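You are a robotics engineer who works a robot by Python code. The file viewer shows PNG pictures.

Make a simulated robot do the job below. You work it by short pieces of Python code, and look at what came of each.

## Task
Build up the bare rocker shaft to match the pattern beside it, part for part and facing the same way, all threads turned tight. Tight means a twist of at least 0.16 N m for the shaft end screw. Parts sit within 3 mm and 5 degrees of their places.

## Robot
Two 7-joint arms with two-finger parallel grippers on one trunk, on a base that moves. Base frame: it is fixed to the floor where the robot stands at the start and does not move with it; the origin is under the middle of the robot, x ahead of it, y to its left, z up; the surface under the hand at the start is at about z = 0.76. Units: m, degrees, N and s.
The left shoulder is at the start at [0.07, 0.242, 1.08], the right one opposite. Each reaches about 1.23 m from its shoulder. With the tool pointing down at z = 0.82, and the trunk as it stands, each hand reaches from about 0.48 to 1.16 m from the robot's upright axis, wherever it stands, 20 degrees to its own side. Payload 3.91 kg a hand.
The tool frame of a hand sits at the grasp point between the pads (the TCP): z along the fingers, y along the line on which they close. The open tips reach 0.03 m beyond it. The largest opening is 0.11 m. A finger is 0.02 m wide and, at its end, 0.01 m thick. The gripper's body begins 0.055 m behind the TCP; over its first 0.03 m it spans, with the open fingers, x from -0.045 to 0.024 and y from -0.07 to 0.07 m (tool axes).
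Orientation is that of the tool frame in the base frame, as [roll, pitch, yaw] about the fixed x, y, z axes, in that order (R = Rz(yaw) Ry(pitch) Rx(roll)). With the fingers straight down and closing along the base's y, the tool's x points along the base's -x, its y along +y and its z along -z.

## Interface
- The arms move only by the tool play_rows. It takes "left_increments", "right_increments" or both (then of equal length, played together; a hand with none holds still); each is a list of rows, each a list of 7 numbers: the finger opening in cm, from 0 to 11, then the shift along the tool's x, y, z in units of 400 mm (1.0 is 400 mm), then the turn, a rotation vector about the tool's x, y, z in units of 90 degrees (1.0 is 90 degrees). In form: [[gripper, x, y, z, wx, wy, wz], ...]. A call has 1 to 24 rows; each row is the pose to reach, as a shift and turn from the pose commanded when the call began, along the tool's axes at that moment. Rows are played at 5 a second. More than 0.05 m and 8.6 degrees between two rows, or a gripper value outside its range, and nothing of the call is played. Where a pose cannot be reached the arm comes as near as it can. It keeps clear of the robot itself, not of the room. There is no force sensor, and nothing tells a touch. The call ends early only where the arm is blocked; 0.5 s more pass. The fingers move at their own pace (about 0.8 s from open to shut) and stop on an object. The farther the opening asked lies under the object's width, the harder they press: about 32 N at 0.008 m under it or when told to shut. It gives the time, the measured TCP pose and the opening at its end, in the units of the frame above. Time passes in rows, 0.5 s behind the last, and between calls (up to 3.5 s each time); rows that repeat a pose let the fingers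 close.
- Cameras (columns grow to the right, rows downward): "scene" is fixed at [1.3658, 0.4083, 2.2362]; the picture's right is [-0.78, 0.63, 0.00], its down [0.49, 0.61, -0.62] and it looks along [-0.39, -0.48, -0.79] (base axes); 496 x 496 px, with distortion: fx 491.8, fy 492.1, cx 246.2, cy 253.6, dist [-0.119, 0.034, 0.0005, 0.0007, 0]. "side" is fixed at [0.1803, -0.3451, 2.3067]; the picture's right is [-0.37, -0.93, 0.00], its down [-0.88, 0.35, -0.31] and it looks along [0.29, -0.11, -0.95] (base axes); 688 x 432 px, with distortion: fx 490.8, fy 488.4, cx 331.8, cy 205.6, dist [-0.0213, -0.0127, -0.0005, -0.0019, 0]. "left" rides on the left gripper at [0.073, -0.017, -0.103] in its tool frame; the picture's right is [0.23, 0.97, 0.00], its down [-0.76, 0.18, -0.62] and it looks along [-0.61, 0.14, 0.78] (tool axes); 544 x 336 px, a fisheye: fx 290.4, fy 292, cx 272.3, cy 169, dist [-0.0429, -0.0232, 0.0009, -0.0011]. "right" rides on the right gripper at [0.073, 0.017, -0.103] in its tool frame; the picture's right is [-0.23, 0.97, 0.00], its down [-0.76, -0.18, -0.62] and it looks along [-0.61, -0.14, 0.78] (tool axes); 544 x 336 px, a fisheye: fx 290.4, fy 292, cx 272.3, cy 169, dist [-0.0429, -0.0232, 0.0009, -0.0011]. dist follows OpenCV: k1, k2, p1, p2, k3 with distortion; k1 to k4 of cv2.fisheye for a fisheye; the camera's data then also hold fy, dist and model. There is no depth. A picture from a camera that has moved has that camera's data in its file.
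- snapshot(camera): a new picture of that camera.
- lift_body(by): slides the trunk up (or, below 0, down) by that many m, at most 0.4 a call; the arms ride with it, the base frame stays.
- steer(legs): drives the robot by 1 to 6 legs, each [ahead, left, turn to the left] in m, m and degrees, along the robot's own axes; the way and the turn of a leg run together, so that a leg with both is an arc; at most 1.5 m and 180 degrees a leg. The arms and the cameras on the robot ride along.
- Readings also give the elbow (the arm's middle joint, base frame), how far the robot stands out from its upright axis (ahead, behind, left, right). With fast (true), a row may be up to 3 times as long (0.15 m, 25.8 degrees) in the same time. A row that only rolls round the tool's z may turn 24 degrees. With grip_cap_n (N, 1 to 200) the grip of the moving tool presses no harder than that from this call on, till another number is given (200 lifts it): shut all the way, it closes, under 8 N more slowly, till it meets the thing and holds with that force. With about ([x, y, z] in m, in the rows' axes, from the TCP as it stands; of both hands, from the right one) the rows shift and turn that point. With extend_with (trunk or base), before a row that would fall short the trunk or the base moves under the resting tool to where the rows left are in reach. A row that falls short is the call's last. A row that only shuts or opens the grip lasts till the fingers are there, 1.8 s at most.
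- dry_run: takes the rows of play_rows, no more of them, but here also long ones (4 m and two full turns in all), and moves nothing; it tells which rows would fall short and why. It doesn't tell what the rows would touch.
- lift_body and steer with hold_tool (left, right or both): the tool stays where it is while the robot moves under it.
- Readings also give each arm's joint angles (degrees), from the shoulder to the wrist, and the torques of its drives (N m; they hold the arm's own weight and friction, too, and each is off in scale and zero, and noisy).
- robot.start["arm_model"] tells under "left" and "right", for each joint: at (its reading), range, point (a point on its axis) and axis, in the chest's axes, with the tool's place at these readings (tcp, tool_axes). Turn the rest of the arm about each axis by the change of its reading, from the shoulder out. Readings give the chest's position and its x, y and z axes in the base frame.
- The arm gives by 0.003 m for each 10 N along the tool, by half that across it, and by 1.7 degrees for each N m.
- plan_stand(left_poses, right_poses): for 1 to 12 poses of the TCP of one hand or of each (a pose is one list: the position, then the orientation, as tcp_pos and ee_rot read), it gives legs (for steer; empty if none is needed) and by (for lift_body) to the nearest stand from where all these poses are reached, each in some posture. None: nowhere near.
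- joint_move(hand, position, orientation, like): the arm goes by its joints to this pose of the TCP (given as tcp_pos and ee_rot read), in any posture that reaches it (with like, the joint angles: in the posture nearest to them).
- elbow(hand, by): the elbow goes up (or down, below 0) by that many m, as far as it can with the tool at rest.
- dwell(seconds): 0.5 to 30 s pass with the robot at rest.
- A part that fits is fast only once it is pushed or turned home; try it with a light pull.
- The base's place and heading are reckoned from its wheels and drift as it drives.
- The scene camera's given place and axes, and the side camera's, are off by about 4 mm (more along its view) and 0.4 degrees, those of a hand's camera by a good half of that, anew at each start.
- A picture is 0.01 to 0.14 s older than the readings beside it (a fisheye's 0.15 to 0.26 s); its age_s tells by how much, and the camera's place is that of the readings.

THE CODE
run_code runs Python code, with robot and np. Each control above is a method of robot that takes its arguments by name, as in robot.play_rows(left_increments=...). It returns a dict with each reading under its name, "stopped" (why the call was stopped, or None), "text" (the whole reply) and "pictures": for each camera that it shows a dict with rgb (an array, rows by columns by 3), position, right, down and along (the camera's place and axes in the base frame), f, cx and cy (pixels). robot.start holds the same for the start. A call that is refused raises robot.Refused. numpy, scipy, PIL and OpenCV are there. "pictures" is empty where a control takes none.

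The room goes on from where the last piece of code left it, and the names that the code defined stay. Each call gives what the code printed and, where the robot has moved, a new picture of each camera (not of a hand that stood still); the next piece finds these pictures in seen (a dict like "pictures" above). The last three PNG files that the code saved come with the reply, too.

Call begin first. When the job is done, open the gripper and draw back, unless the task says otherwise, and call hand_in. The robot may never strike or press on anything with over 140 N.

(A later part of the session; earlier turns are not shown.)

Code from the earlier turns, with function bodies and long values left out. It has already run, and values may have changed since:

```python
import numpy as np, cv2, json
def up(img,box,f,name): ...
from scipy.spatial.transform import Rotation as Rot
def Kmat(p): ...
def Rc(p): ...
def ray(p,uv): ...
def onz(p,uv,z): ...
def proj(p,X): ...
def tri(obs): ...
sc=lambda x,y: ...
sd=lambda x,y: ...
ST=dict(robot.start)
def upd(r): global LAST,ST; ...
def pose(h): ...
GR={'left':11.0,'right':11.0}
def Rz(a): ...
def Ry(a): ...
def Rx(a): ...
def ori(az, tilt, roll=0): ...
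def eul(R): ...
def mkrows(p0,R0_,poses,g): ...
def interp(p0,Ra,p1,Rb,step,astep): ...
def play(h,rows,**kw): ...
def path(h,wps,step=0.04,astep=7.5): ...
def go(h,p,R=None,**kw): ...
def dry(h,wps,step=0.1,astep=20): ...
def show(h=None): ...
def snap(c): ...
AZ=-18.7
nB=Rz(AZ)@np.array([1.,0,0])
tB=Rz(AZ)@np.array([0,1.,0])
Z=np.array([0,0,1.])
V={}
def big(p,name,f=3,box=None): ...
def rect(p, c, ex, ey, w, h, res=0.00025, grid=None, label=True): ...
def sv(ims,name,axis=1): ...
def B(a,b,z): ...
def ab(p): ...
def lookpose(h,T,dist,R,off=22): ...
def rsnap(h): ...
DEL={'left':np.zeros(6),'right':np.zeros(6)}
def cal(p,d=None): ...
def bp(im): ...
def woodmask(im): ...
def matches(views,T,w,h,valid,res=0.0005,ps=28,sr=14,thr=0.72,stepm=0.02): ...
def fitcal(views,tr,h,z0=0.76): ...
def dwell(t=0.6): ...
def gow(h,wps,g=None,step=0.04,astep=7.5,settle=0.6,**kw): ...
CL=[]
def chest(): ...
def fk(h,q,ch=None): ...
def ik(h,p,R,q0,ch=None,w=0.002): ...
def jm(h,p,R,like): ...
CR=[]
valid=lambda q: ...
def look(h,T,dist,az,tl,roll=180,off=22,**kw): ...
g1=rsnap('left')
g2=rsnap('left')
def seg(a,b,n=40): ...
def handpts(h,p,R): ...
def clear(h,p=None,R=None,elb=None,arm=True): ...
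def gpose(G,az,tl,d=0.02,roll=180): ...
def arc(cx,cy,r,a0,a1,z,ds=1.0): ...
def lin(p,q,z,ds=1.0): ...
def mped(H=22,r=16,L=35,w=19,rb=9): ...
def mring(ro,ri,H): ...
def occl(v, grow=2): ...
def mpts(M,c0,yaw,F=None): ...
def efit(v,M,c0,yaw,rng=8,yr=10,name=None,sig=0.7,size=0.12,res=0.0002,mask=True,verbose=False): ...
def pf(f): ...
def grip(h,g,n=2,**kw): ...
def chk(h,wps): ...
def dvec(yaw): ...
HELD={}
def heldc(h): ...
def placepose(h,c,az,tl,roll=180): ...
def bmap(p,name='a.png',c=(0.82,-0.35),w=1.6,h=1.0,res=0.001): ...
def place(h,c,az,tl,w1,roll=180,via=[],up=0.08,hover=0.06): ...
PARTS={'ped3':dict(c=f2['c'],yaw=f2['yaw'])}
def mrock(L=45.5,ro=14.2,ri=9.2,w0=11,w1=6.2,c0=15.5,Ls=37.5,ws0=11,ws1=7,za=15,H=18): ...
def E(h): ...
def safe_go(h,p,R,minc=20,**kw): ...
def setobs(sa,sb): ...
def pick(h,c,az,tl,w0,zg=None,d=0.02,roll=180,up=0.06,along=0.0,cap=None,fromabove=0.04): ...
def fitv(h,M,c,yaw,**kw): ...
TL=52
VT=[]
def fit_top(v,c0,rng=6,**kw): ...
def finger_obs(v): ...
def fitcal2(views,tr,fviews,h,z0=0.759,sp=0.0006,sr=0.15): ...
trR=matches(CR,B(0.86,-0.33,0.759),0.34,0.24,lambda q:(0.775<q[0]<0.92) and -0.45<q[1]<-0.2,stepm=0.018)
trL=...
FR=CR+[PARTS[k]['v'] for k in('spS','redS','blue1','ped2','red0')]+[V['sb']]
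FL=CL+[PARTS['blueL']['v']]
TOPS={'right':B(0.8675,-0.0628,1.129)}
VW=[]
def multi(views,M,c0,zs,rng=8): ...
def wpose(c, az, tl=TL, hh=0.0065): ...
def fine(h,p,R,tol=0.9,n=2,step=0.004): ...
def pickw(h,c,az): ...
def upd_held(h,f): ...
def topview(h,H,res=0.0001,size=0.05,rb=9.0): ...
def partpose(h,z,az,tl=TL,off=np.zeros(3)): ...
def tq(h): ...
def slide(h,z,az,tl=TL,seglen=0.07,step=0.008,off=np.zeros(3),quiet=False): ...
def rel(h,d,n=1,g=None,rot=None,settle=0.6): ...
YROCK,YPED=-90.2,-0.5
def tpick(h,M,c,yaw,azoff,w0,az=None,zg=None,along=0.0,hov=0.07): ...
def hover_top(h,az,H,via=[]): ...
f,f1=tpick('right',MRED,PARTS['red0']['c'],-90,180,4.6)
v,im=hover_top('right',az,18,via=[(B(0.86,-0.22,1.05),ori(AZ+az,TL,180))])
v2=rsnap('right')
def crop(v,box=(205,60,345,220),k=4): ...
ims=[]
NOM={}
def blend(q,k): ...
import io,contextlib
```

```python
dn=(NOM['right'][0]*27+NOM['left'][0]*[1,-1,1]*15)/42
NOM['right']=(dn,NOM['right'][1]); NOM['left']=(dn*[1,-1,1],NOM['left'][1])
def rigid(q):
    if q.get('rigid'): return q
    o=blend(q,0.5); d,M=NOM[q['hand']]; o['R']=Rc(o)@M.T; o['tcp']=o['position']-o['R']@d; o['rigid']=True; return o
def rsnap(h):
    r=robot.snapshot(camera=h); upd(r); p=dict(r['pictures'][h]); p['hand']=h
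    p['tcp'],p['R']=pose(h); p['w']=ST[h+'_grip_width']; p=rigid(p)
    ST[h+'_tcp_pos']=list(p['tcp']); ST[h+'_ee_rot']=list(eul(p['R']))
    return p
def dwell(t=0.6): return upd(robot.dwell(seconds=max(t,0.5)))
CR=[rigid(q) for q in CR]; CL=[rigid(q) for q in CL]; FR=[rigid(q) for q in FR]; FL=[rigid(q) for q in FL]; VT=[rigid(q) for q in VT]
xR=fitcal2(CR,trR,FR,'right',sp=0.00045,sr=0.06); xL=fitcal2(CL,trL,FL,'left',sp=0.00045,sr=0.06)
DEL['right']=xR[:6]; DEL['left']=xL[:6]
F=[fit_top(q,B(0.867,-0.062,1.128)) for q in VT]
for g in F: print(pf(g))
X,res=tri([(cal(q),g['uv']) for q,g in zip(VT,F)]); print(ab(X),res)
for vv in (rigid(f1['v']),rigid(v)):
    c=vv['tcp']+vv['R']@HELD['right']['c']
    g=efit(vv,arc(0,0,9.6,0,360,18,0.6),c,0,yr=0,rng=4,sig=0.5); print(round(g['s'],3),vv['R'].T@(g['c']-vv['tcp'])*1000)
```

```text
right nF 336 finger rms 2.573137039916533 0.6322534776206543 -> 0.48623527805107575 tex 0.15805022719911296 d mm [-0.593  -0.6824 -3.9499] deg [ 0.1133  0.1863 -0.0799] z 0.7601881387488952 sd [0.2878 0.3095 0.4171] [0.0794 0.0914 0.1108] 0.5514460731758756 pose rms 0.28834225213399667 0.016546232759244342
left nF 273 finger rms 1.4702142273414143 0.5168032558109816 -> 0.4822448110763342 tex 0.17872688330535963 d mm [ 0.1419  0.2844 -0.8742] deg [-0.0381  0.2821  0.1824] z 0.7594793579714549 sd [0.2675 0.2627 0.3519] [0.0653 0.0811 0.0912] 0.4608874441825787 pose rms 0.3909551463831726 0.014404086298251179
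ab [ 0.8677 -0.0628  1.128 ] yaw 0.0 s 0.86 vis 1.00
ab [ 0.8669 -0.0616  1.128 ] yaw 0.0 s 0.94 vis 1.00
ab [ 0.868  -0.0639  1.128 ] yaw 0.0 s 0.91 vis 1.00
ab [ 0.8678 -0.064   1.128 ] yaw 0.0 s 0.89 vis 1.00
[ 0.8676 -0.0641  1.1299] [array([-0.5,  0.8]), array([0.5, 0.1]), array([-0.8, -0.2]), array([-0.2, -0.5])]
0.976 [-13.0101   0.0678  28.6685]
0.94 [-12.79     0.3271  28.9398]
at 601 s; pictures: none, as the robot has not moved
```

```python
TOPS['right']=B(0.8677,-0.0637,1.1295)
MRED=mrock(46.3,14.7,9.6,11.3,6.3,17,37.7); MBLUE=mrock(55.3,14.7,9.6,11.3,6.3,17,37.7); MPED=mped(24,17,36,20,9.5); MSPL=mring(12.6,9.5,38); MSPS=mring(12.6,9.5,22); MW=mring(17,9.6,2.5)
def fine(h,p,R,tol=0.7,n=3,step=0.004):
    for i in range(n):
        go(h,p,R,step=step); rsnap(h); q,Q=pose(h); e=np.round((q-p)*1000,1)
        if np.abs(e[:2]).max()<tol and abs(e[2])<1.5*tol: break
    return e,round(float(np.degrees(np.linalg.norm(Rot.from_matrix(Q.T@R).as_rotvec()))),2),i+1
def inhand(h,M,H,yaw=None,rb=9.6):
    dwell(.5); v=rsnap(h); c=heldc(h)
    g=efit(v,arc(0,0,rb,0,360,H,0.6),c,0,yr=0,rng=4,sig=0.5); g['v']=v
    s_='inhand s %.2f moved %s'%(g['s'],np.round(ab(g['c']-c)*1000,1))
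    if yaw is not None:
        k=efit(v,M,g['c'],yaw,yr=6,rng=0.75); x=v['R'][:,2]
        HELD[h]['dyaw']=(k['yaw']-(np.degrees(np.arctan2(x[1],x[0]))-AZ)+180)%360-180
        s_+=' yaw %.1f s %.2f off %s dyaw %.1f'%(k['yaw'],k['s'],np.round(ab(k['c']-g['c'])*1000,1),HELD[h]['dyaw']); g['im']=k['im']
    upd_held(h,g); print(s_); return g
g=inhand('right',MRED,18,-90)
az=(YROCK-HELD['right']['dyaw'])%360
p,R=partpose('right',1.1295+0.003,az); print(az,fine('right',p,R)); v,im=topview('right',18,rb=9.6)
slide('right',1.119,az,step=0.002); v,im2=topview('right',18,rb=9.6)
sv([cv2.resize(g['im'],(500,500)),im,im2],'a.png')
```

```text
inhand s 0.94 moved [1.2 1.3 0. ] yaw -90.3 s 0.62 off [ 0.2 -0.1  0. ] dyaw 178.9
90.8790480012998 (array([-0.1, -0.8, -0.1]), 0.52, 3)
[(np.float64(1.119), [0.2, 0.4, 1.4], 0.28)] {'shaft': 71, 'bar': 76} [93.1, 42.6, -80.8, 109.7, -61.2, 52.3, -29.7] [ 0.6354 -0.6673  1.1837]
at 608 s; pictures: scene, right, side, a.png
```

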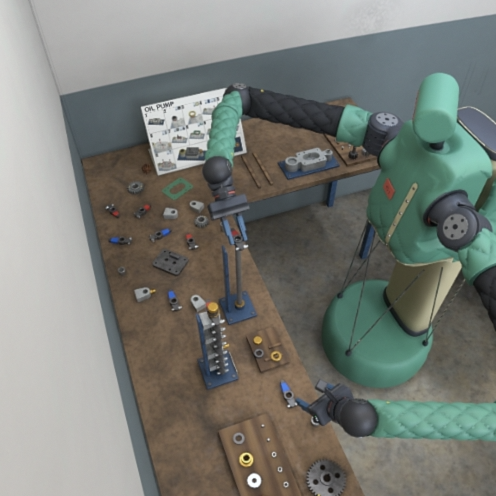

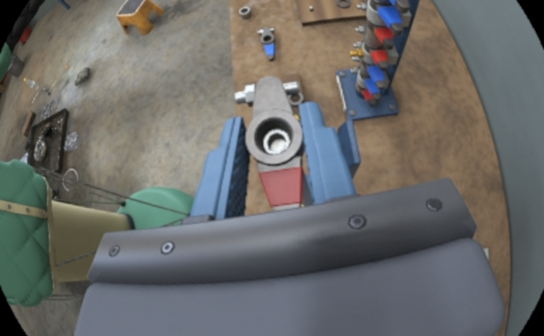

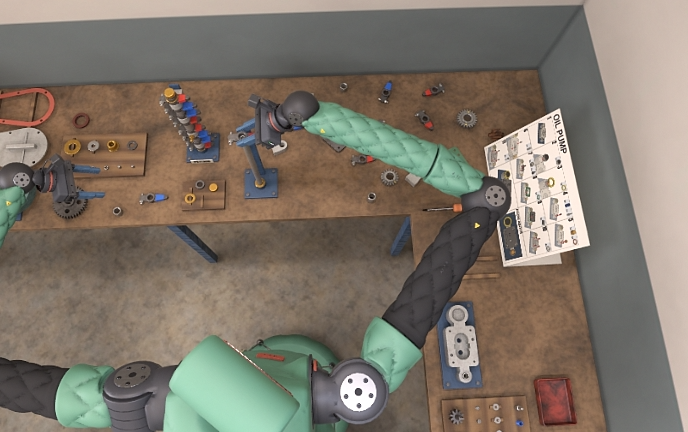

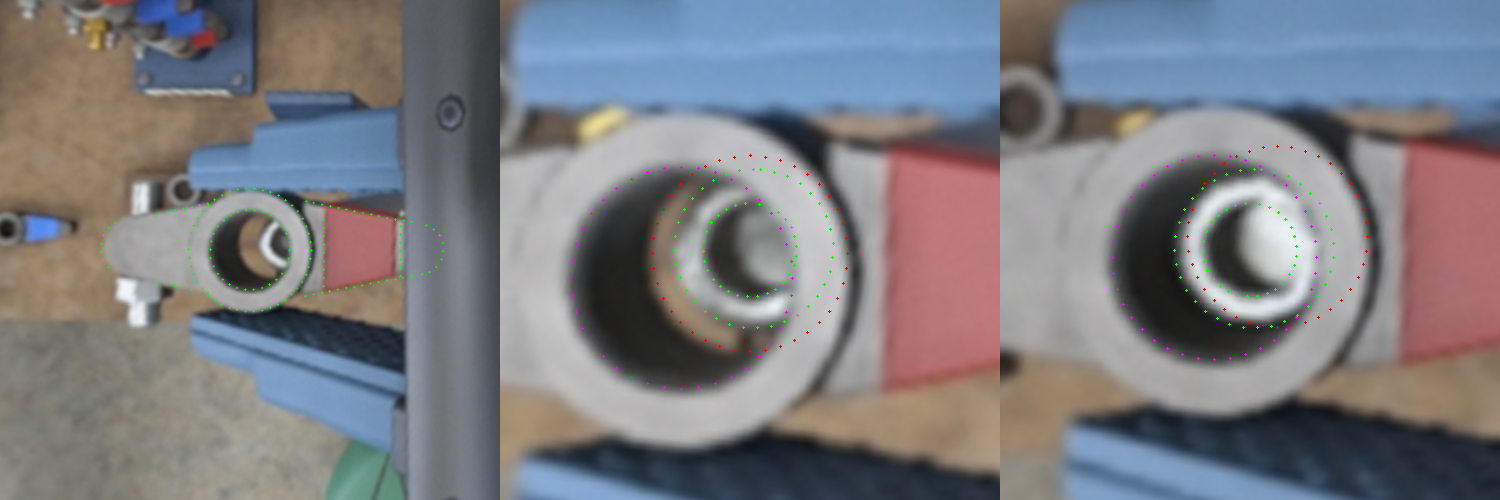

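```python
def seat(h,zexp,maxover=0.006,lag=0.0025):
    rsnap(h); z0=heldc(h)[2]; cmd=z0; log=[]; t0=tq(h); lags=[]
    for i in range(14):
        rel(h,-0.002*Z,1,settle=0.5); rsnap(h); cmd-=0.002; z=heldc(h)[2]; dt=tq(h)-t0
        lags.append(z-cmd); log.append((round(z*1000,1),round((z-cmd)*1000,1),round(float(dt[0]),1)))
        if z-cmd-min(lags+[0])>lag and dt[0]<-2.5: break
        if z<zexp-maxover: print('NO SEAT'); break
    print('seat',[tuple(float(a) for a in l) for l in log]); return z
def release(h,az,w,back=0.075,upz=0.03):
    rel(h,0.002*Z,1); grip(h,w,3); v=rsnap(h)
    p,R=pose(h); gow(h,[(p+0.004*Z,R),(p-back*dvec(az)+upz*Z,R)],step=0.01); return v
def mount(h,az,zexp,w,M=None,yaw=None,**kw):
    slide(h,zexp+0.007,az); z=seat(h,zexp); v0=release(h,az,w,**kw); T=TOPS[h]
    dwell(.5); v=rsnap(h); f=None
    if M is not None:
        f=efit(v,M,np.array([T[0],T[1],z]),yaw,rng=3,yr=6); print('mounted',pf(f))
    return z,v,f
vis=lambda M:M[(np.hypot(M[:,0],M[:,1])>13)]
STACK=[('washer',0.7875)]
z,v,f=mount('right',az,0.790,3.6,vis(MRED),-90); STACK.append(('red',z)); sv(f['im'],'a.png')
```

```text
[(np.float64(1.056), [0.7, 0.5, -0.7], 0.39), (np.float64(0.991), [0.5, 0.9, 0.7], 0.47), (np.float64(0.926), [-0.4, 0.1, 0.6], 0.39), (np.float64(0.862), [-0.2, -0.3, 0.8], 0.39), (np.float64(0.797), [0.1, 0.1, -1.2], 0.22)] {'shaft': 29, 'bar': 24, 'bench': 65} [73.1, 41.9, -90.7, 106.3, -72.0, 37.7, -44.4] [ 0.6259 -0.6624  1.026 ]
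seat [(795.2, 0.5, 0.2), (793.0, 0.3, -0.5), (790.5, -0.2, -1.9), (790.5, 1.8, -7.0), (790.8, 4.1, -9.1)]
mounted ab [ 0.8675 -0.064   0.7908] yaw -87.0 s 0.61 vis 1.00
at 633 s; pictures: scene, right, side, a.png
```

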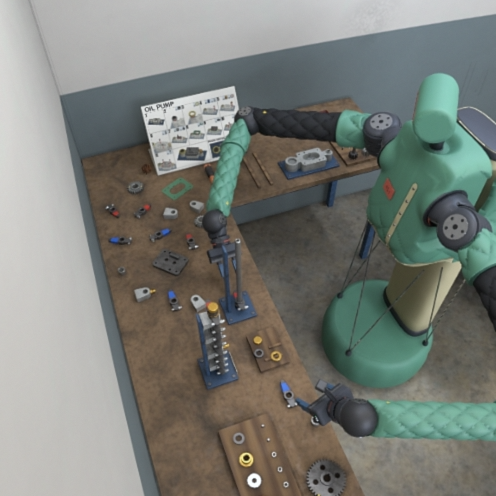

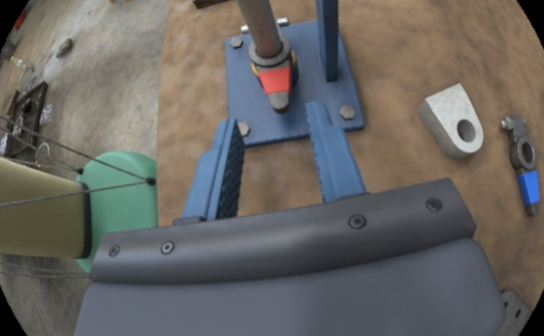

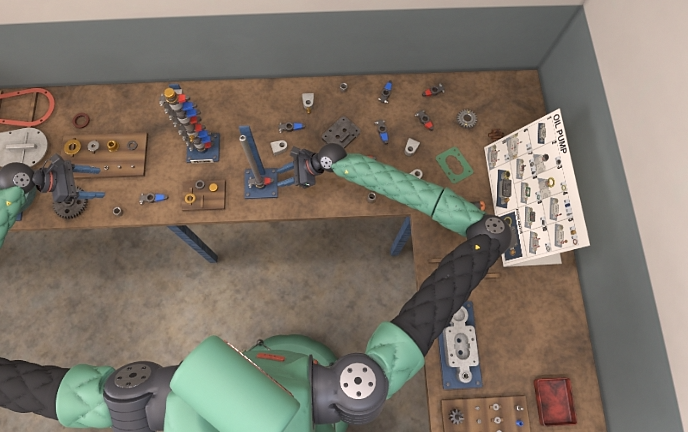

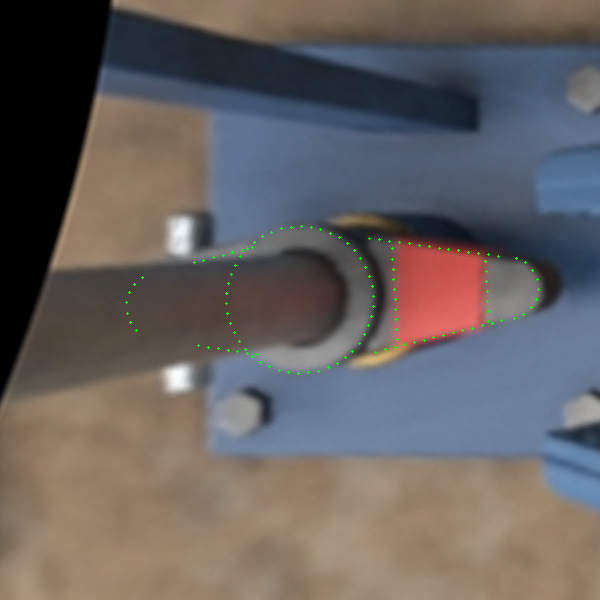

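```python
SHIFT=B(-0.006,0.004,0)
def tpick(h,M,H,c,yaw,azoff,w0,az=None,zg=None,along=0.0,hov=0.07,rng=10):
    a=az if az is not None else yaw+azoff
    p,R=gpose(c+0.017*Z,a,TL); safe_go(h,p+hov*Z-0.015*dvec(a),R,g=w0)
    f=fitv(h,M,c,yaw,yr=0 if az is not None else 10,rng=rng)
    if f['s']<0.55: sv(f['im'],'a.png'); raise RuntimeError('poor fit')
    g=efit(f['v'],arc(0,0,9.6,0,360,H,0.6),f['c'],0,yr=0,rng=2,sig=0.5)
    if np.linalg.norm(g['c']-f['c'])<0.0025: f['c']=g['c']
    a=az if az is not None else f['yaw']+azoff
    w=pick(h,f['c'],a,TL,w0,zg=zg,along=along,up=0.07,fromabove=0.045)
    g=inhand(h,M,H,None if az is not None else f['yaw'])
    return f,g
def hover_top(h,az,H,via=[]):
    for w in via: safe_go(h,*w)
    T=TOPS[h][2]; p,R=partpose(h,T+0.035,az)
    safe_go(h,p-0.10*dvec(az),R); safe_go(h,p,R,minc=10)
    p,R=partpose(h,T+0.003,az); print('top',fine(h,p,R,step=0.008))
    return topview(h,H,rb=9.6)
def wrap(a): return (a+180)%360-180
safe_go('right',B(0.92,-0.22,0.90),ori(AZ+95,TL,180))
f,g=tpick('right',MPED,24,PARTS['ped1']['c']+SHIFT,105,0,5.4,along=-0.002)
az=wrap(YPED-HELD['right']['dyaw'])
v,im=hover_top('right',az,24,via=[(B(0.95,-0.24,0.97),ori(AZ+80,TL,180)),(B(0.82,-0.24,1.12),ori(AZ+30,TL,180))])
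sv([f['im'],g['im'],cv2.resize(im,(600,600))],'a.png')
```

```text
[ 0.92 -0.22  0.9 ] (array([-0.8,  0.5, -0.4]), 0.14) {} [74.1, 50.7, -82.7, 100.9, -57.1, 53.9, -61.5] [ 0.5722 -0.7249  1.0568]
[ 1.0087 -0.1663  0.8583] (array([ 0.1, -2.6,  1. ]), 0.16) {} [72.9, 37.1, -81.4, 80.9, -53.3, 65.4, -75.6] [ 0.6495 -0.6288  1.0281]
fit ab [ 1.0059 -0.1387  0.759 ] yaw 105.6 s 0.99 vis 1.00 moved [ 5.2 -2.1  0. ]
pick err (array([ 1.4, -1. , -0.6]), 0.54) {'bench': 29} width 0.0351
inhand s 0.95 moved [ 0.1 -0.1  0. ] yaw 105.5 s 0.83 off [ 0.1 -0.1  0. ] dyaw -0.0
[ 0.95 -0.24  0.97] (array([-3.1, -0.6,  0.8]), 0.31) {} [81.4, 54.0, -84.9, 104.0, -62.3, 46.3, -44.6] [ 0.5603 -0.7469  1.0996]
[ 0.82 -0.24  1.12] (array([ 3. , -0.7, -0.5]), 0.3) {} [100.2, 60.7, -89.1, 133.9, -119.2, 57.5, 53.9] [ 0.5052 -0.7818  1.2024]
[ 0.7493 -0.0627  1.1931] (array([ 1.1,  1.6, -0.6]), 0.28) {} [109.3, 28.4, -86.1, 133.0, -119.7, 100.5, 101.2] [ 0.6763 -0.5571  1.3173]
[ 0.8493 -0.0635  1.1931] (array([-0.8, -1.4,  3.2]), 0.5) {} [107.3, 30.0, -87.7, 123.0, -124.2, 93.1, 91.6] [ 0.6796 -0.5693  1.2981]
top (array([ 1.5,  0.3, -0.8]), 0.48, 3)
at 661 s; pictures: scene, right, side, a.png
```

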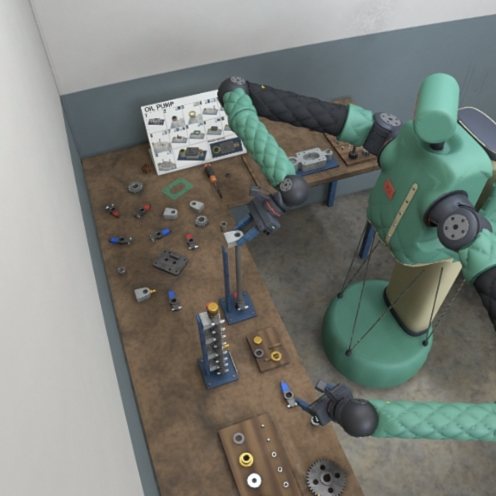

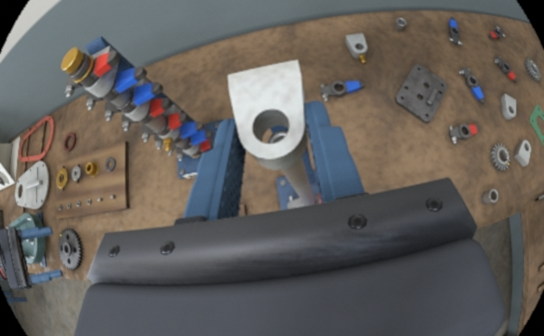

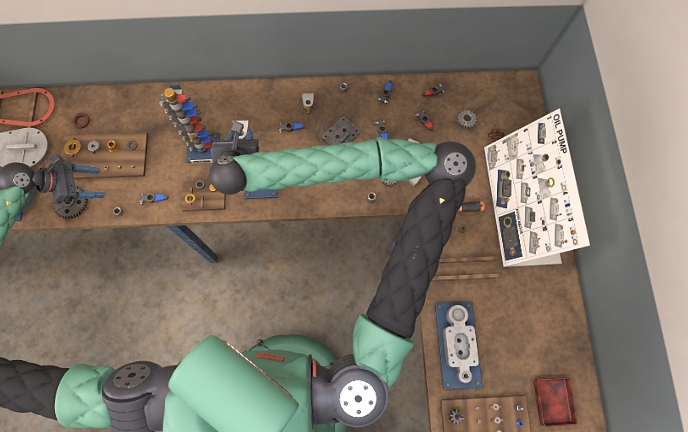

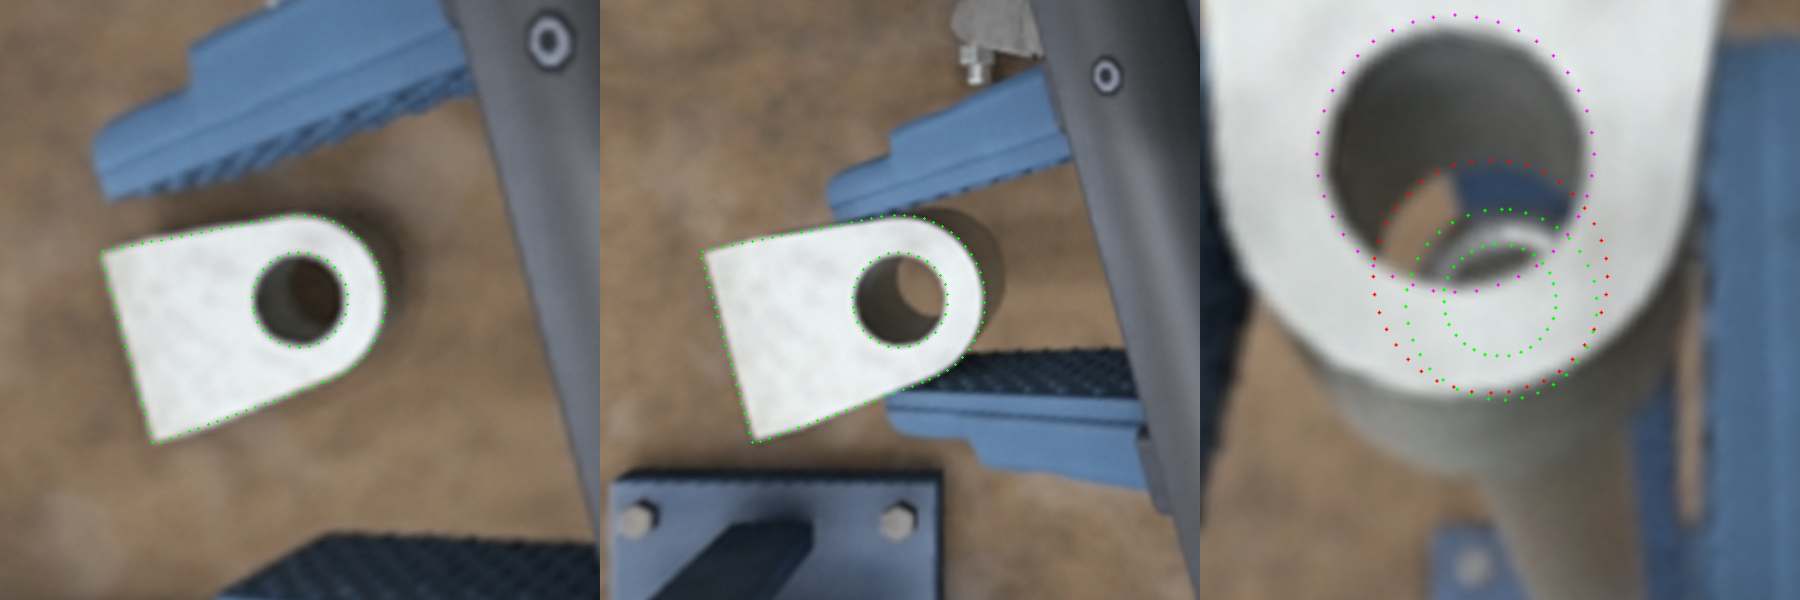

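```python
def fine(h,p,R,tol=0.7,n=4,step=0.004):
    go(h,p,R,step=step)
    for i in range(n):
        rsnap(h); q,Q=pose(h); e=np.round((q-p)*1000,1)
        if (np.abs(e[:2]).max()<tol and abs(e[2])<2*tol) or i==n-1: break
        rel(h,0.7*(p-q),1,rot=0.5*Rot.from_matrix(R@Q.T).as_rotvec(degrees=True))
    return e,round(float(np.degrees(np.linalg.norm(Rot.from_matrix(Q.T@R).as_rotvec()))),2),i+1
def thread(h,az,H,depth=(0.010,)):
    T=TOPS[h][2]; t0=tq(h); zc=heldc(h)[2]
    for d in depth:
        rel(h,(T-d-zc)*Z,int(np.ceil((zc-T+d)/0.002))); zc=T-d; rsnap(h); c=heldc(h); dt=tq(h)-t0
        print('thread',d,np.round(ab(c-TOPS[h]+d*Z)*1000,1),np.round(dt,1))
        if c[2]-zc>0.0035: rel(h,0.01*Z,3); raise RuntimeError('did not go on')
    return topview(h,H,rb=9.6)
p,R=partpose('right',1.1295+0.003,az); print(fine('right',p,R))
v,im=thread('right',az,24,(0.005,0.015,0.026,0.036))
sv(im,'a.png')
```

```text
(array([-0.1,  0.6, -0.2]), 0.35, 3)
thread 0.005 [0.1 1.1 0.7] [ 1.2 -1.5  0.5  1.2  0.1 -0.4  0. ]
thread 0.015 [ 0.4 -1.2  3.7] [-7.9 -0.2 -6.6  2.7  2.5 -0.   0. ]
Traceback (most recent call last):
  File "code69", line 17, in <module>
    v,im=thread('right',az,24,(0.005,0.015,0.026,0.036))
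         ~~~~~~^^^^^^^^^^^^^^^^^^^^^^^^^^^^^^^^^^^^^^^^^
  File "code69", line 14, in thread
    if c[2]-zc>0.0035: rel(h,0.01*Z,3); raise RuntimeError('did not go on')
                                        ^^^^^^^^^^^^^^^^^^^^^^^^^^^^^^^^^^^
RuntimeError: did not go on
at 670 s; pictures: scene, right, side
```

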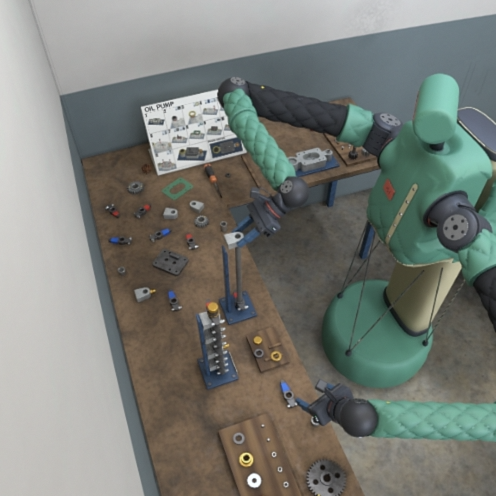

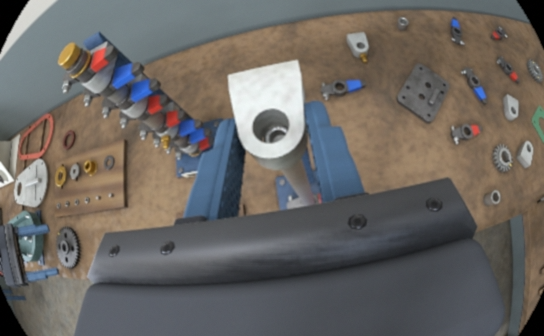

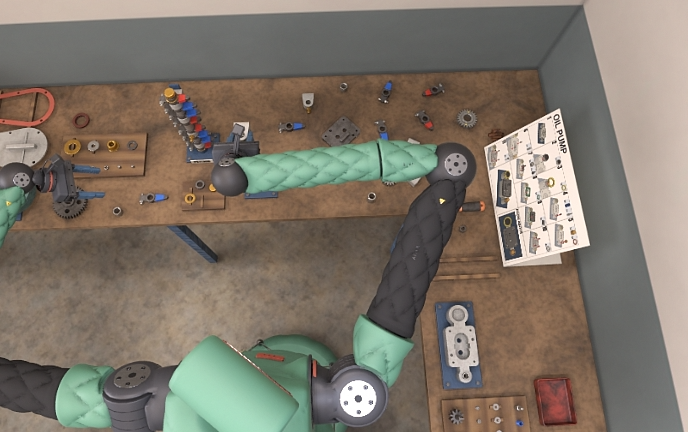

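```python
Ro=ori(AZ-85,100,180); po=lookpose('left',B(0.88,-0.064,1.125),0.24,Ro,22); print(ab(po),clear('left',po,Ro,arm=False))
safe_go('left',B(0.82,0.26,1.08),ori(AZ-82,80,180),g=11)
safe_go('left',po,Ro); dwell(.5); vo=rsnap('left'); rsnap('right'); print(ab(heldc('right')))
sv(rect(cal(vo),B(0.88,-0.064,1.125),-nB,Z,0.14,0.10,0.0001,0.005),'a.png')
```

```text
[0.8717 0.0556 1.1207] {'pattern': 63}
[0.82 0.26 1.08] (array([-0.5, -3.3, -2.6]), 0.31) {} [35.1, 73.6, -30.0, 113.8, -31.3, 53.4, -68.7] [0.3468 0.669  1.0303]
[0.8717 0.0556 1.1207] (array([-3.9,  1. ,  2.1]), 0.22) {'pattern': 67, 'bench': 88} [44.1, 49.3, -36.1, 113.9, -36.0, 39.4, -64.0] [0.5001 0.5495 0.9074]
[ 0.8676 -0.0632  1.1235]
at 674 s; pictures: scene, left, side, a.png
```

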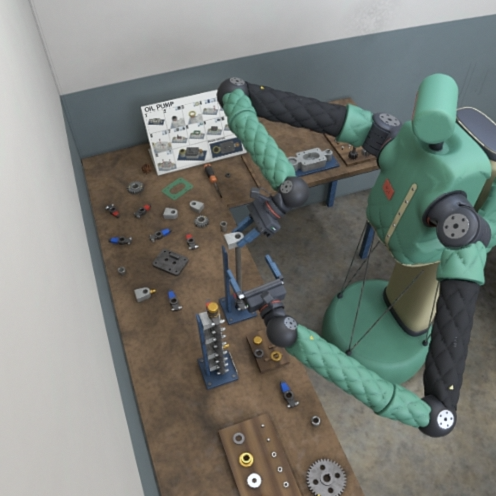

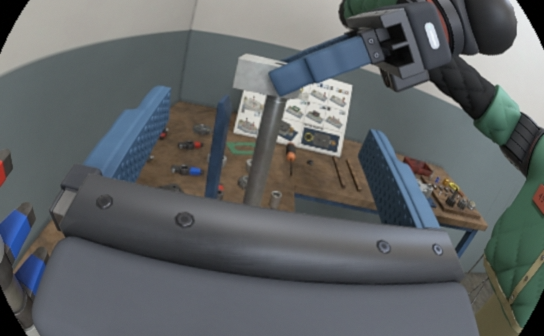

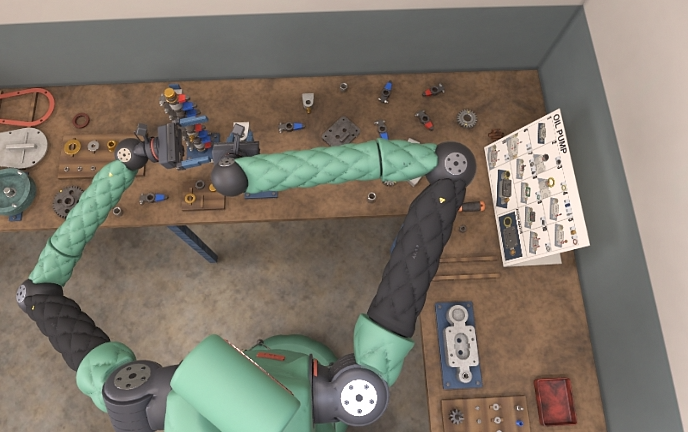

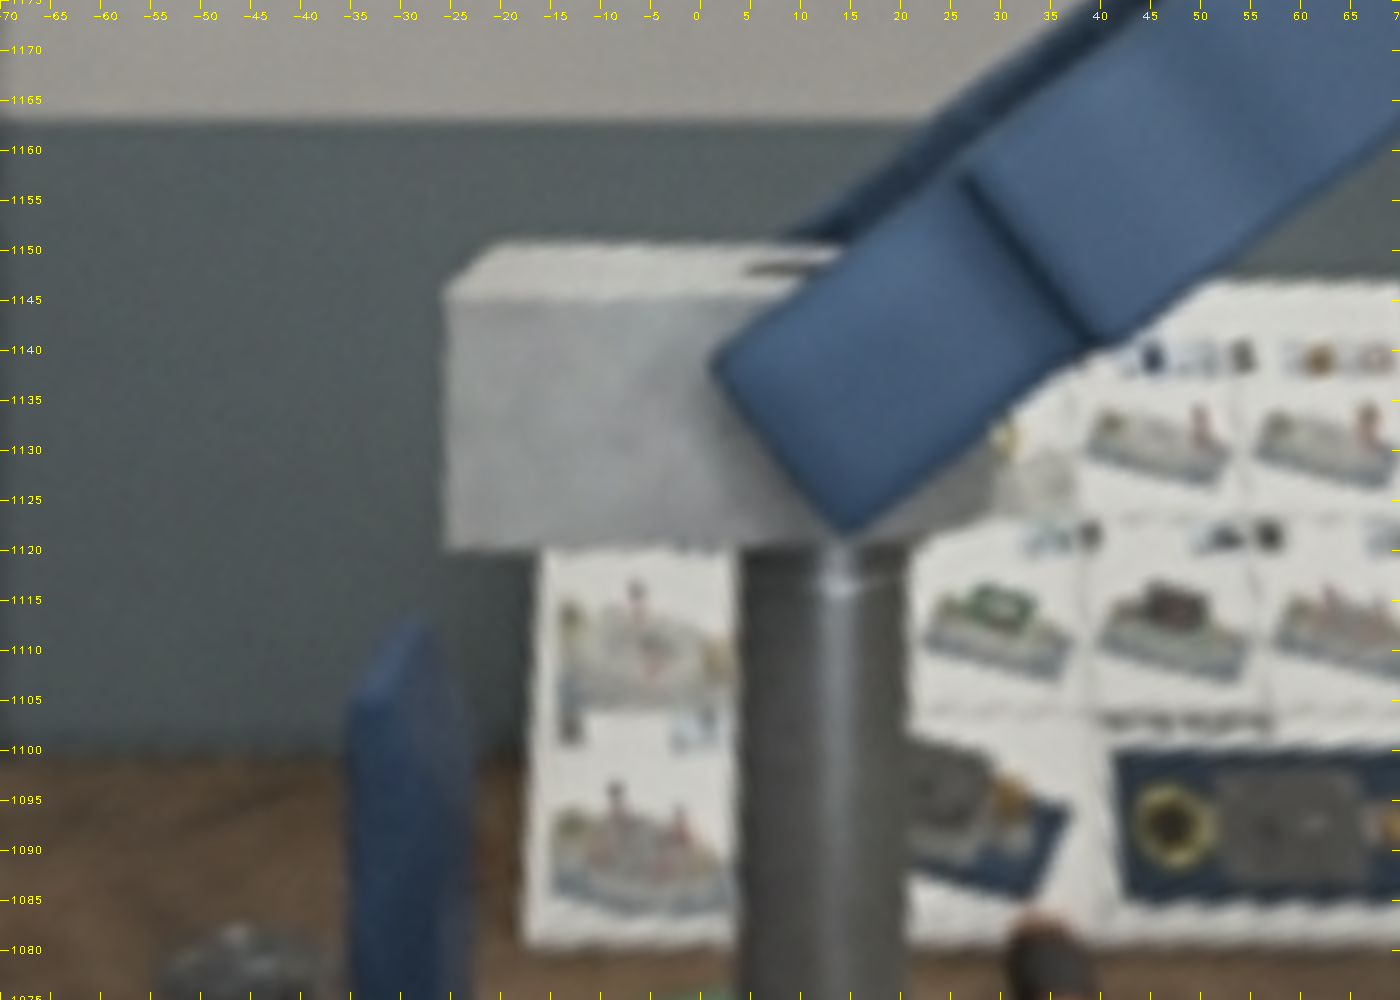

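```python
def wiggle_down(h,dz,r=0.001,per=6,rate=0.0007,center=np.zeros(3)):
    p,R=pose(h); n=min(23,max(per,int(np.ceil(dz/rate)))); rows=[]
    for i in range(1,n+1):
        a=2*np.pi*i/per; d=-dz*i/n*Z+center*min(1,i/2)+r*(np.cos(a)*nB+np.sin(a)*tB)
        rows.append([GR[h]]+list(R.T@d/0.4)+[0,0,0])
    rows.append([GR[h]]+list(R.T@(-dz*Z+center)/0.4)+[0,0,0])
    play(h,rows); dwell(0.5); rsnap(h)
t0=tq('right'); z0=heldc('right')[2]
wiggle_down('right',0.010)
print(np.round(ab(heldc('right')-TOPS['right'])*1000,1),'expected',round((z0-0.01-TOPS['right'][2])*1000,1),tq('right')-t0)
vo=rsnap('left'); sv(rect(cal(vo),B(0.88,-0.064,1.12),-nB,Z,0.10,0.07,0.000125,0.005),'a.png')
```

```text
[  0.9  -1.2 -11.4] expected -16.0 [-6.43 -2.39 -4.96  2.15  1.98 -0.59  0.05]
at 678 s; pictures: scene, right, side, a.png
```

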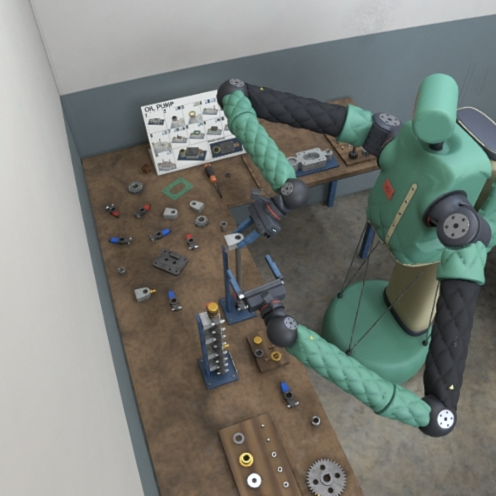

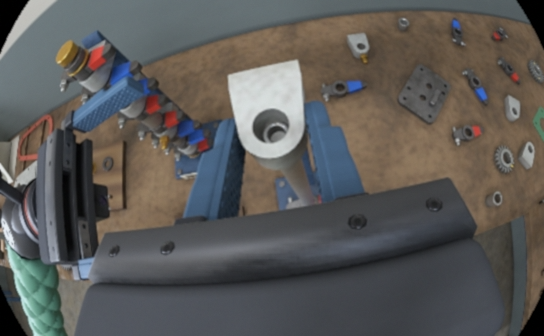

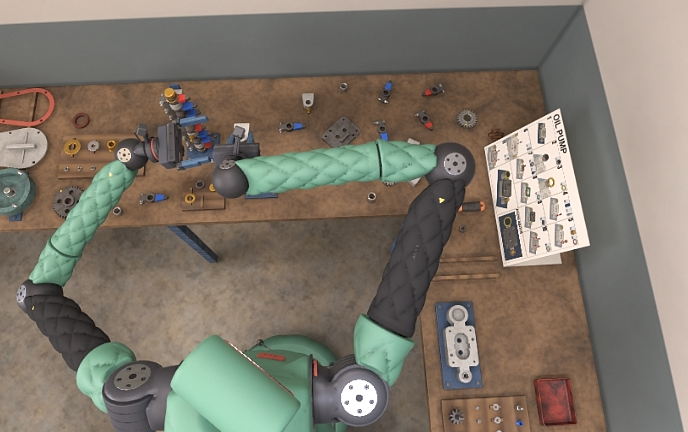

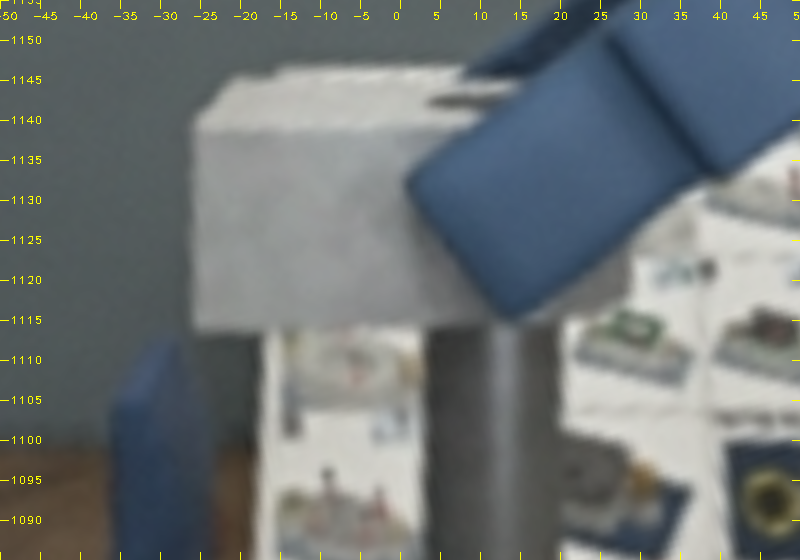

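```python
def where(h):
    rsnap(h); return np.round(ab(heldc(h)-TOPS[h])*1000,1)
rel('right',0.006*Z,3); print('up',where('right'),np.round(tq('right')-t0,1))
rel('right',B(-0.0008,0.0012,0),1); print('shift',where('right'),np.round(tq('right')-t0,1))
for i in range(4):
    rel('right',-0.0015*Z,1); w_=where('right'); print('down',w_,np.round(tq('right')-t0,1))
```

```text
up [-0.1  0.3 -9.4] [ 0.4 -1.8  1.   1.1  0.1 -0.4  0. ]
shift [-0.2 -0.3 -9.5] [-0.8 -5.   0.6  2.2  0.7 -1.3  0.1]
down [-0.8 -0.2 -9.4] [-1.8 -2.8  0.3  3.   0.8 -1.   0. ]
down [ -0.3   0.1 -10.6] [-3.  -5.4 -1.2  3.5  1.4 -1.4  0.1]
down [ -0.4   0.2 -10.8] [-5.9 -5.4 -3.6  4.5  2.  -1.6  0.1]
down [ -0.4  -0.4 -10.8] [-7.5 -5.8 -4.8  4.8  2.4 -1.7  0.1]
at 685 s; pictures: scene, side
```

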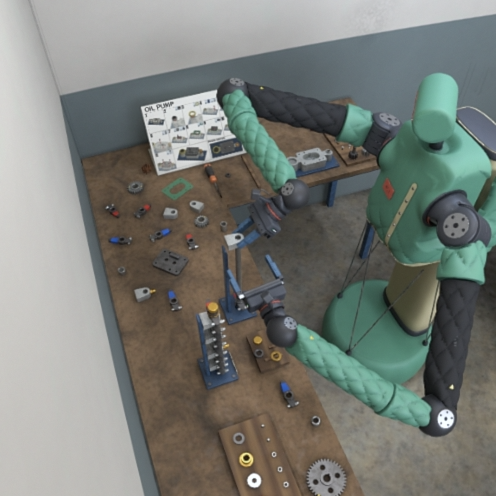

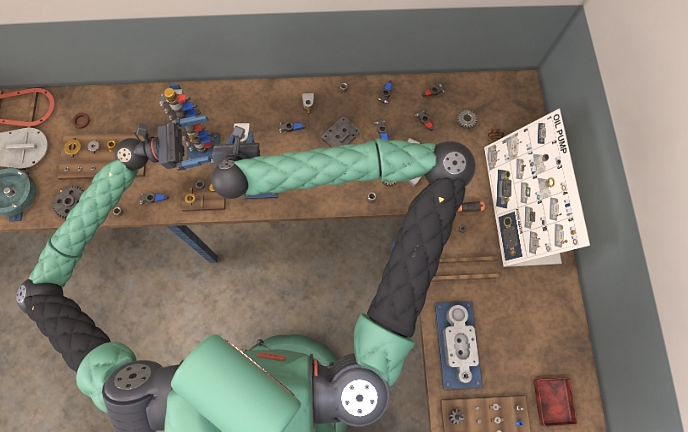

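```python
def jac(h):
    q=np.array(ST[h+'_joint angles'],float); p0,R0_,_=fk(h,q); J=np.zeros((6,7))
    for i in range(7):
        d=q.copy(); d[i]+=0.1; p,R,_=fk(h,d); J[:3,i]=(p-p0)/np.radians(0.1); J[3:,i]=Rot.from_matrix(R@R0_.T).as_rotvec()/np.radians(0.1)
    return J
def force(h,t0):
    # force that the hand exerts, bench axes
    J=jac(h)[:3]; w=1/np.array([1,1,1,1,0.4,0.4,1e3]); F=np.linalg.lstsq(J.T*w[:,None],(tq(h)-t0)*w,rcond=None)[0]; return np.round(ab(F),1)
def top_in_bore(h,H,rb=9.3):
    v=rsnap(h); c=cal(v); hc=heldc(h); T=TOPS[h]
    M=np.r_[arc(0,0,4.7,0,360,0,0.4),arc(0,0,7.2,0,360,0,0.5)]
    P,_=mpts(M,T,0); d=P-c['position']; Q=c['position']+d*((hc[2]+H/1000-c['position'][2])/d[:,2])[:,None]
    M=M[np.linalg.norm((Q-hc)[:,:2],axis=1)<(rb-1.8)/1000]
    f=efit(v,M,T,0,yr=0,rng=2.25,sig=0.4,size=0.04,res=0.000125); return np.round(ab(hc-f['c'])[:2]*1000,2),f
rel('right',0.0075*Z,3); ims=[]
for d in [B(0,-0.0012,0),B(0,-0.0008,0),B(0,-0.0008,0),B(0,-0.0008,0),B(0,-0.0008,0),B(0,0.0012,0)]:
    rel('right',d,1); o,f=top_in_bore('right',24); ims.append(f['im']); print(ab(d)*1000,where('right'),'vis',o,round(f['s'],2),force('right',t0))
sv(ims,'a.png')
```

```text
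[-0.  -1.2  0. ] [-0.6 -0.7 -7.7] vis [-0.17  0.7 ] 0.97 [-0.3 -0.3 -0.2]
[ 0.  -0.8  0. ] [-0.8 -1.2 -7.8] vis [-0.13  0.44] 0.94 [ 0.7  0.5 -0.4]
[ 0.  -0.8  0. ] [-1.  -0.8 -7.9] vis [-0.16 -0.23] 0.96 [-1.4 -1.3  0.5]
[ 0.  -0.8  0. ] [-0.9 -1.3 -6.9] vis [-0.35 -0.55] 0.95 [-2.5 -5.   0.2]
[ 0.  -0.8  0. ] [-0.9 -1.2 -6.9] vis [-0.32 -0.63] 0.96 [-2.8 -5.6  0.4]
[0.  1.2 0. ] [-0.9 -1.2 -6.8] vis [-0.42 -0.57] 0.96 [-1.2 -2.3  0.7]
at 693 s; pictures: scene, right, side, a.png
```

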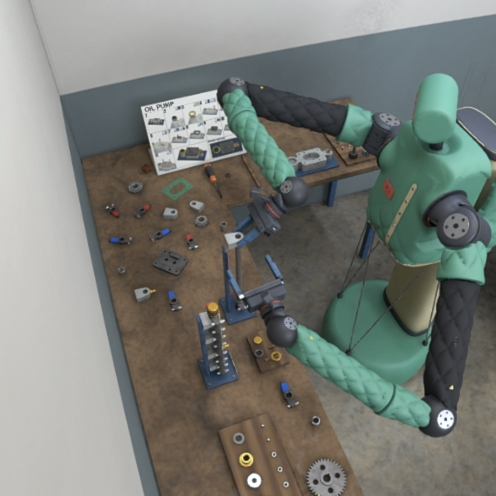

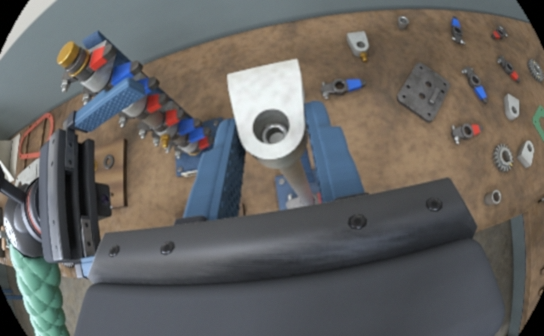

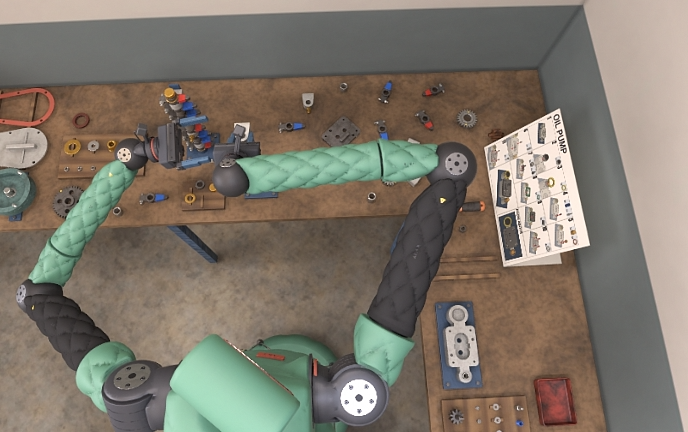

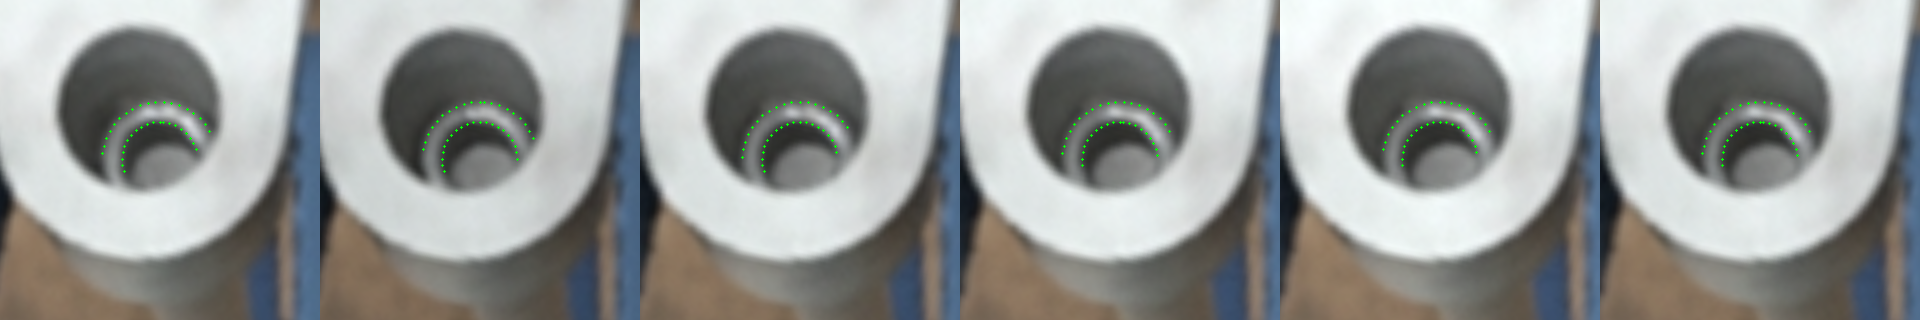

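```python
def center(h,H,tol=0.25,n=5,gain=0.9,quiet=False):
    for i in range(n):
        o,f=top_in_bore(h,H)
        if np.abs(o).max()<tol or i==n-1 or f['s']<0.6: break
        rel(h,-gain*B(o[0],o[1],0)/1000,1,settle=0.5)
    if not quiet: print('centred',o,round(f['s'],2),i)
    return o,f
center('right',24)
for i in range(4):
    rel('right',-0.002*Z,1); o,f=top_in_bore('right',24); F=force('right',t0); print(where('right'),o,F)
    if F[2]<-6: break
    if np.abs(o).max()>0.3: center('right',24)
```

```text
centred [0.94 0.38] 0.96 4
[ 0.  -0.7 -8.9] [0.68 0.69] [0.5 0.7 0.2]
centred [-0.14  0.18] 0.95 3
[ -1.1  -1.  -10.6] [-0.31  0.45] [-1.5  0.2 -1.1]
centred [ 0.28 -0.26] 0.93 4
[ -0.5  -1.2 -13.4] [0.35 0.04] [-1.6 -2.7 -0.6]
centred [ 0.14 -0.27] 0.87 4
[ -0.6  -1.1 -14.4] [-0.02  0.05] [-3.5 -1.7 -1. ]
at 711 s; pictures: scene, right, side
```

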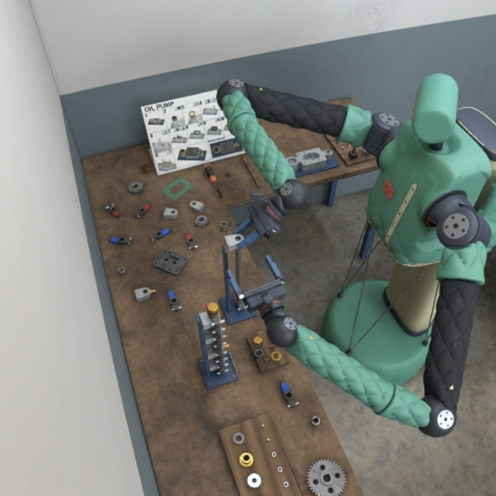

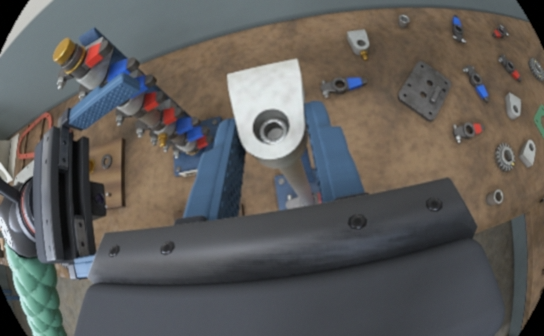

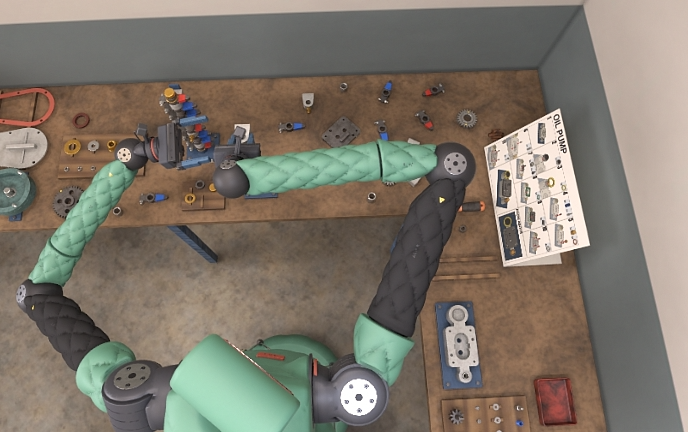

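```python
for i in range(7):
    rel('right',-0.004*Z,2); w_=where('right'); F=force('right',t0); print(w_,F)
    if F[2]<-10: break
vo=rsnap('left'); sv(rect(cal(vo),B(0.88,-0.064,1.11),-nB,Z,0.10,0.07,0.000125,0.005),'a.png')
safe_go('left',B(0.82,0.28,1.08),ori(AZ-82,70,180))
```

```text
[ -0.5  -1.3 -20.1] [-4.  -2.3 -1.4]
[  0.2  -0.6 -23.1] [-5.  -2.3 -2.8]
[  0.3  -1.4 -26.8] [-4.6 -1.1 -1.8]
[  0.4  -1.3 -30.8] [-8.  -0.9 -1.1]
[ -0.2  -0.6 -35.7] [-8.5 -1.2 -2.3]
[ -0.   -1.  -40.4] [-8.2 -1.2 -1.7]
[ -0.3  -0.9 -43. ] [-9.  -1.4 -1.9]
[0.82 0.28 1.08] (array([ 2.3, -0.2, -2.7]), 0.1) {} [41.6, 75.9, -34.7, 112.6, -38.6, 58.9, -63.1] [0.3471 0.6749 1.0566]
at 723 s; pictures: scene, right, left, side, a.png
```

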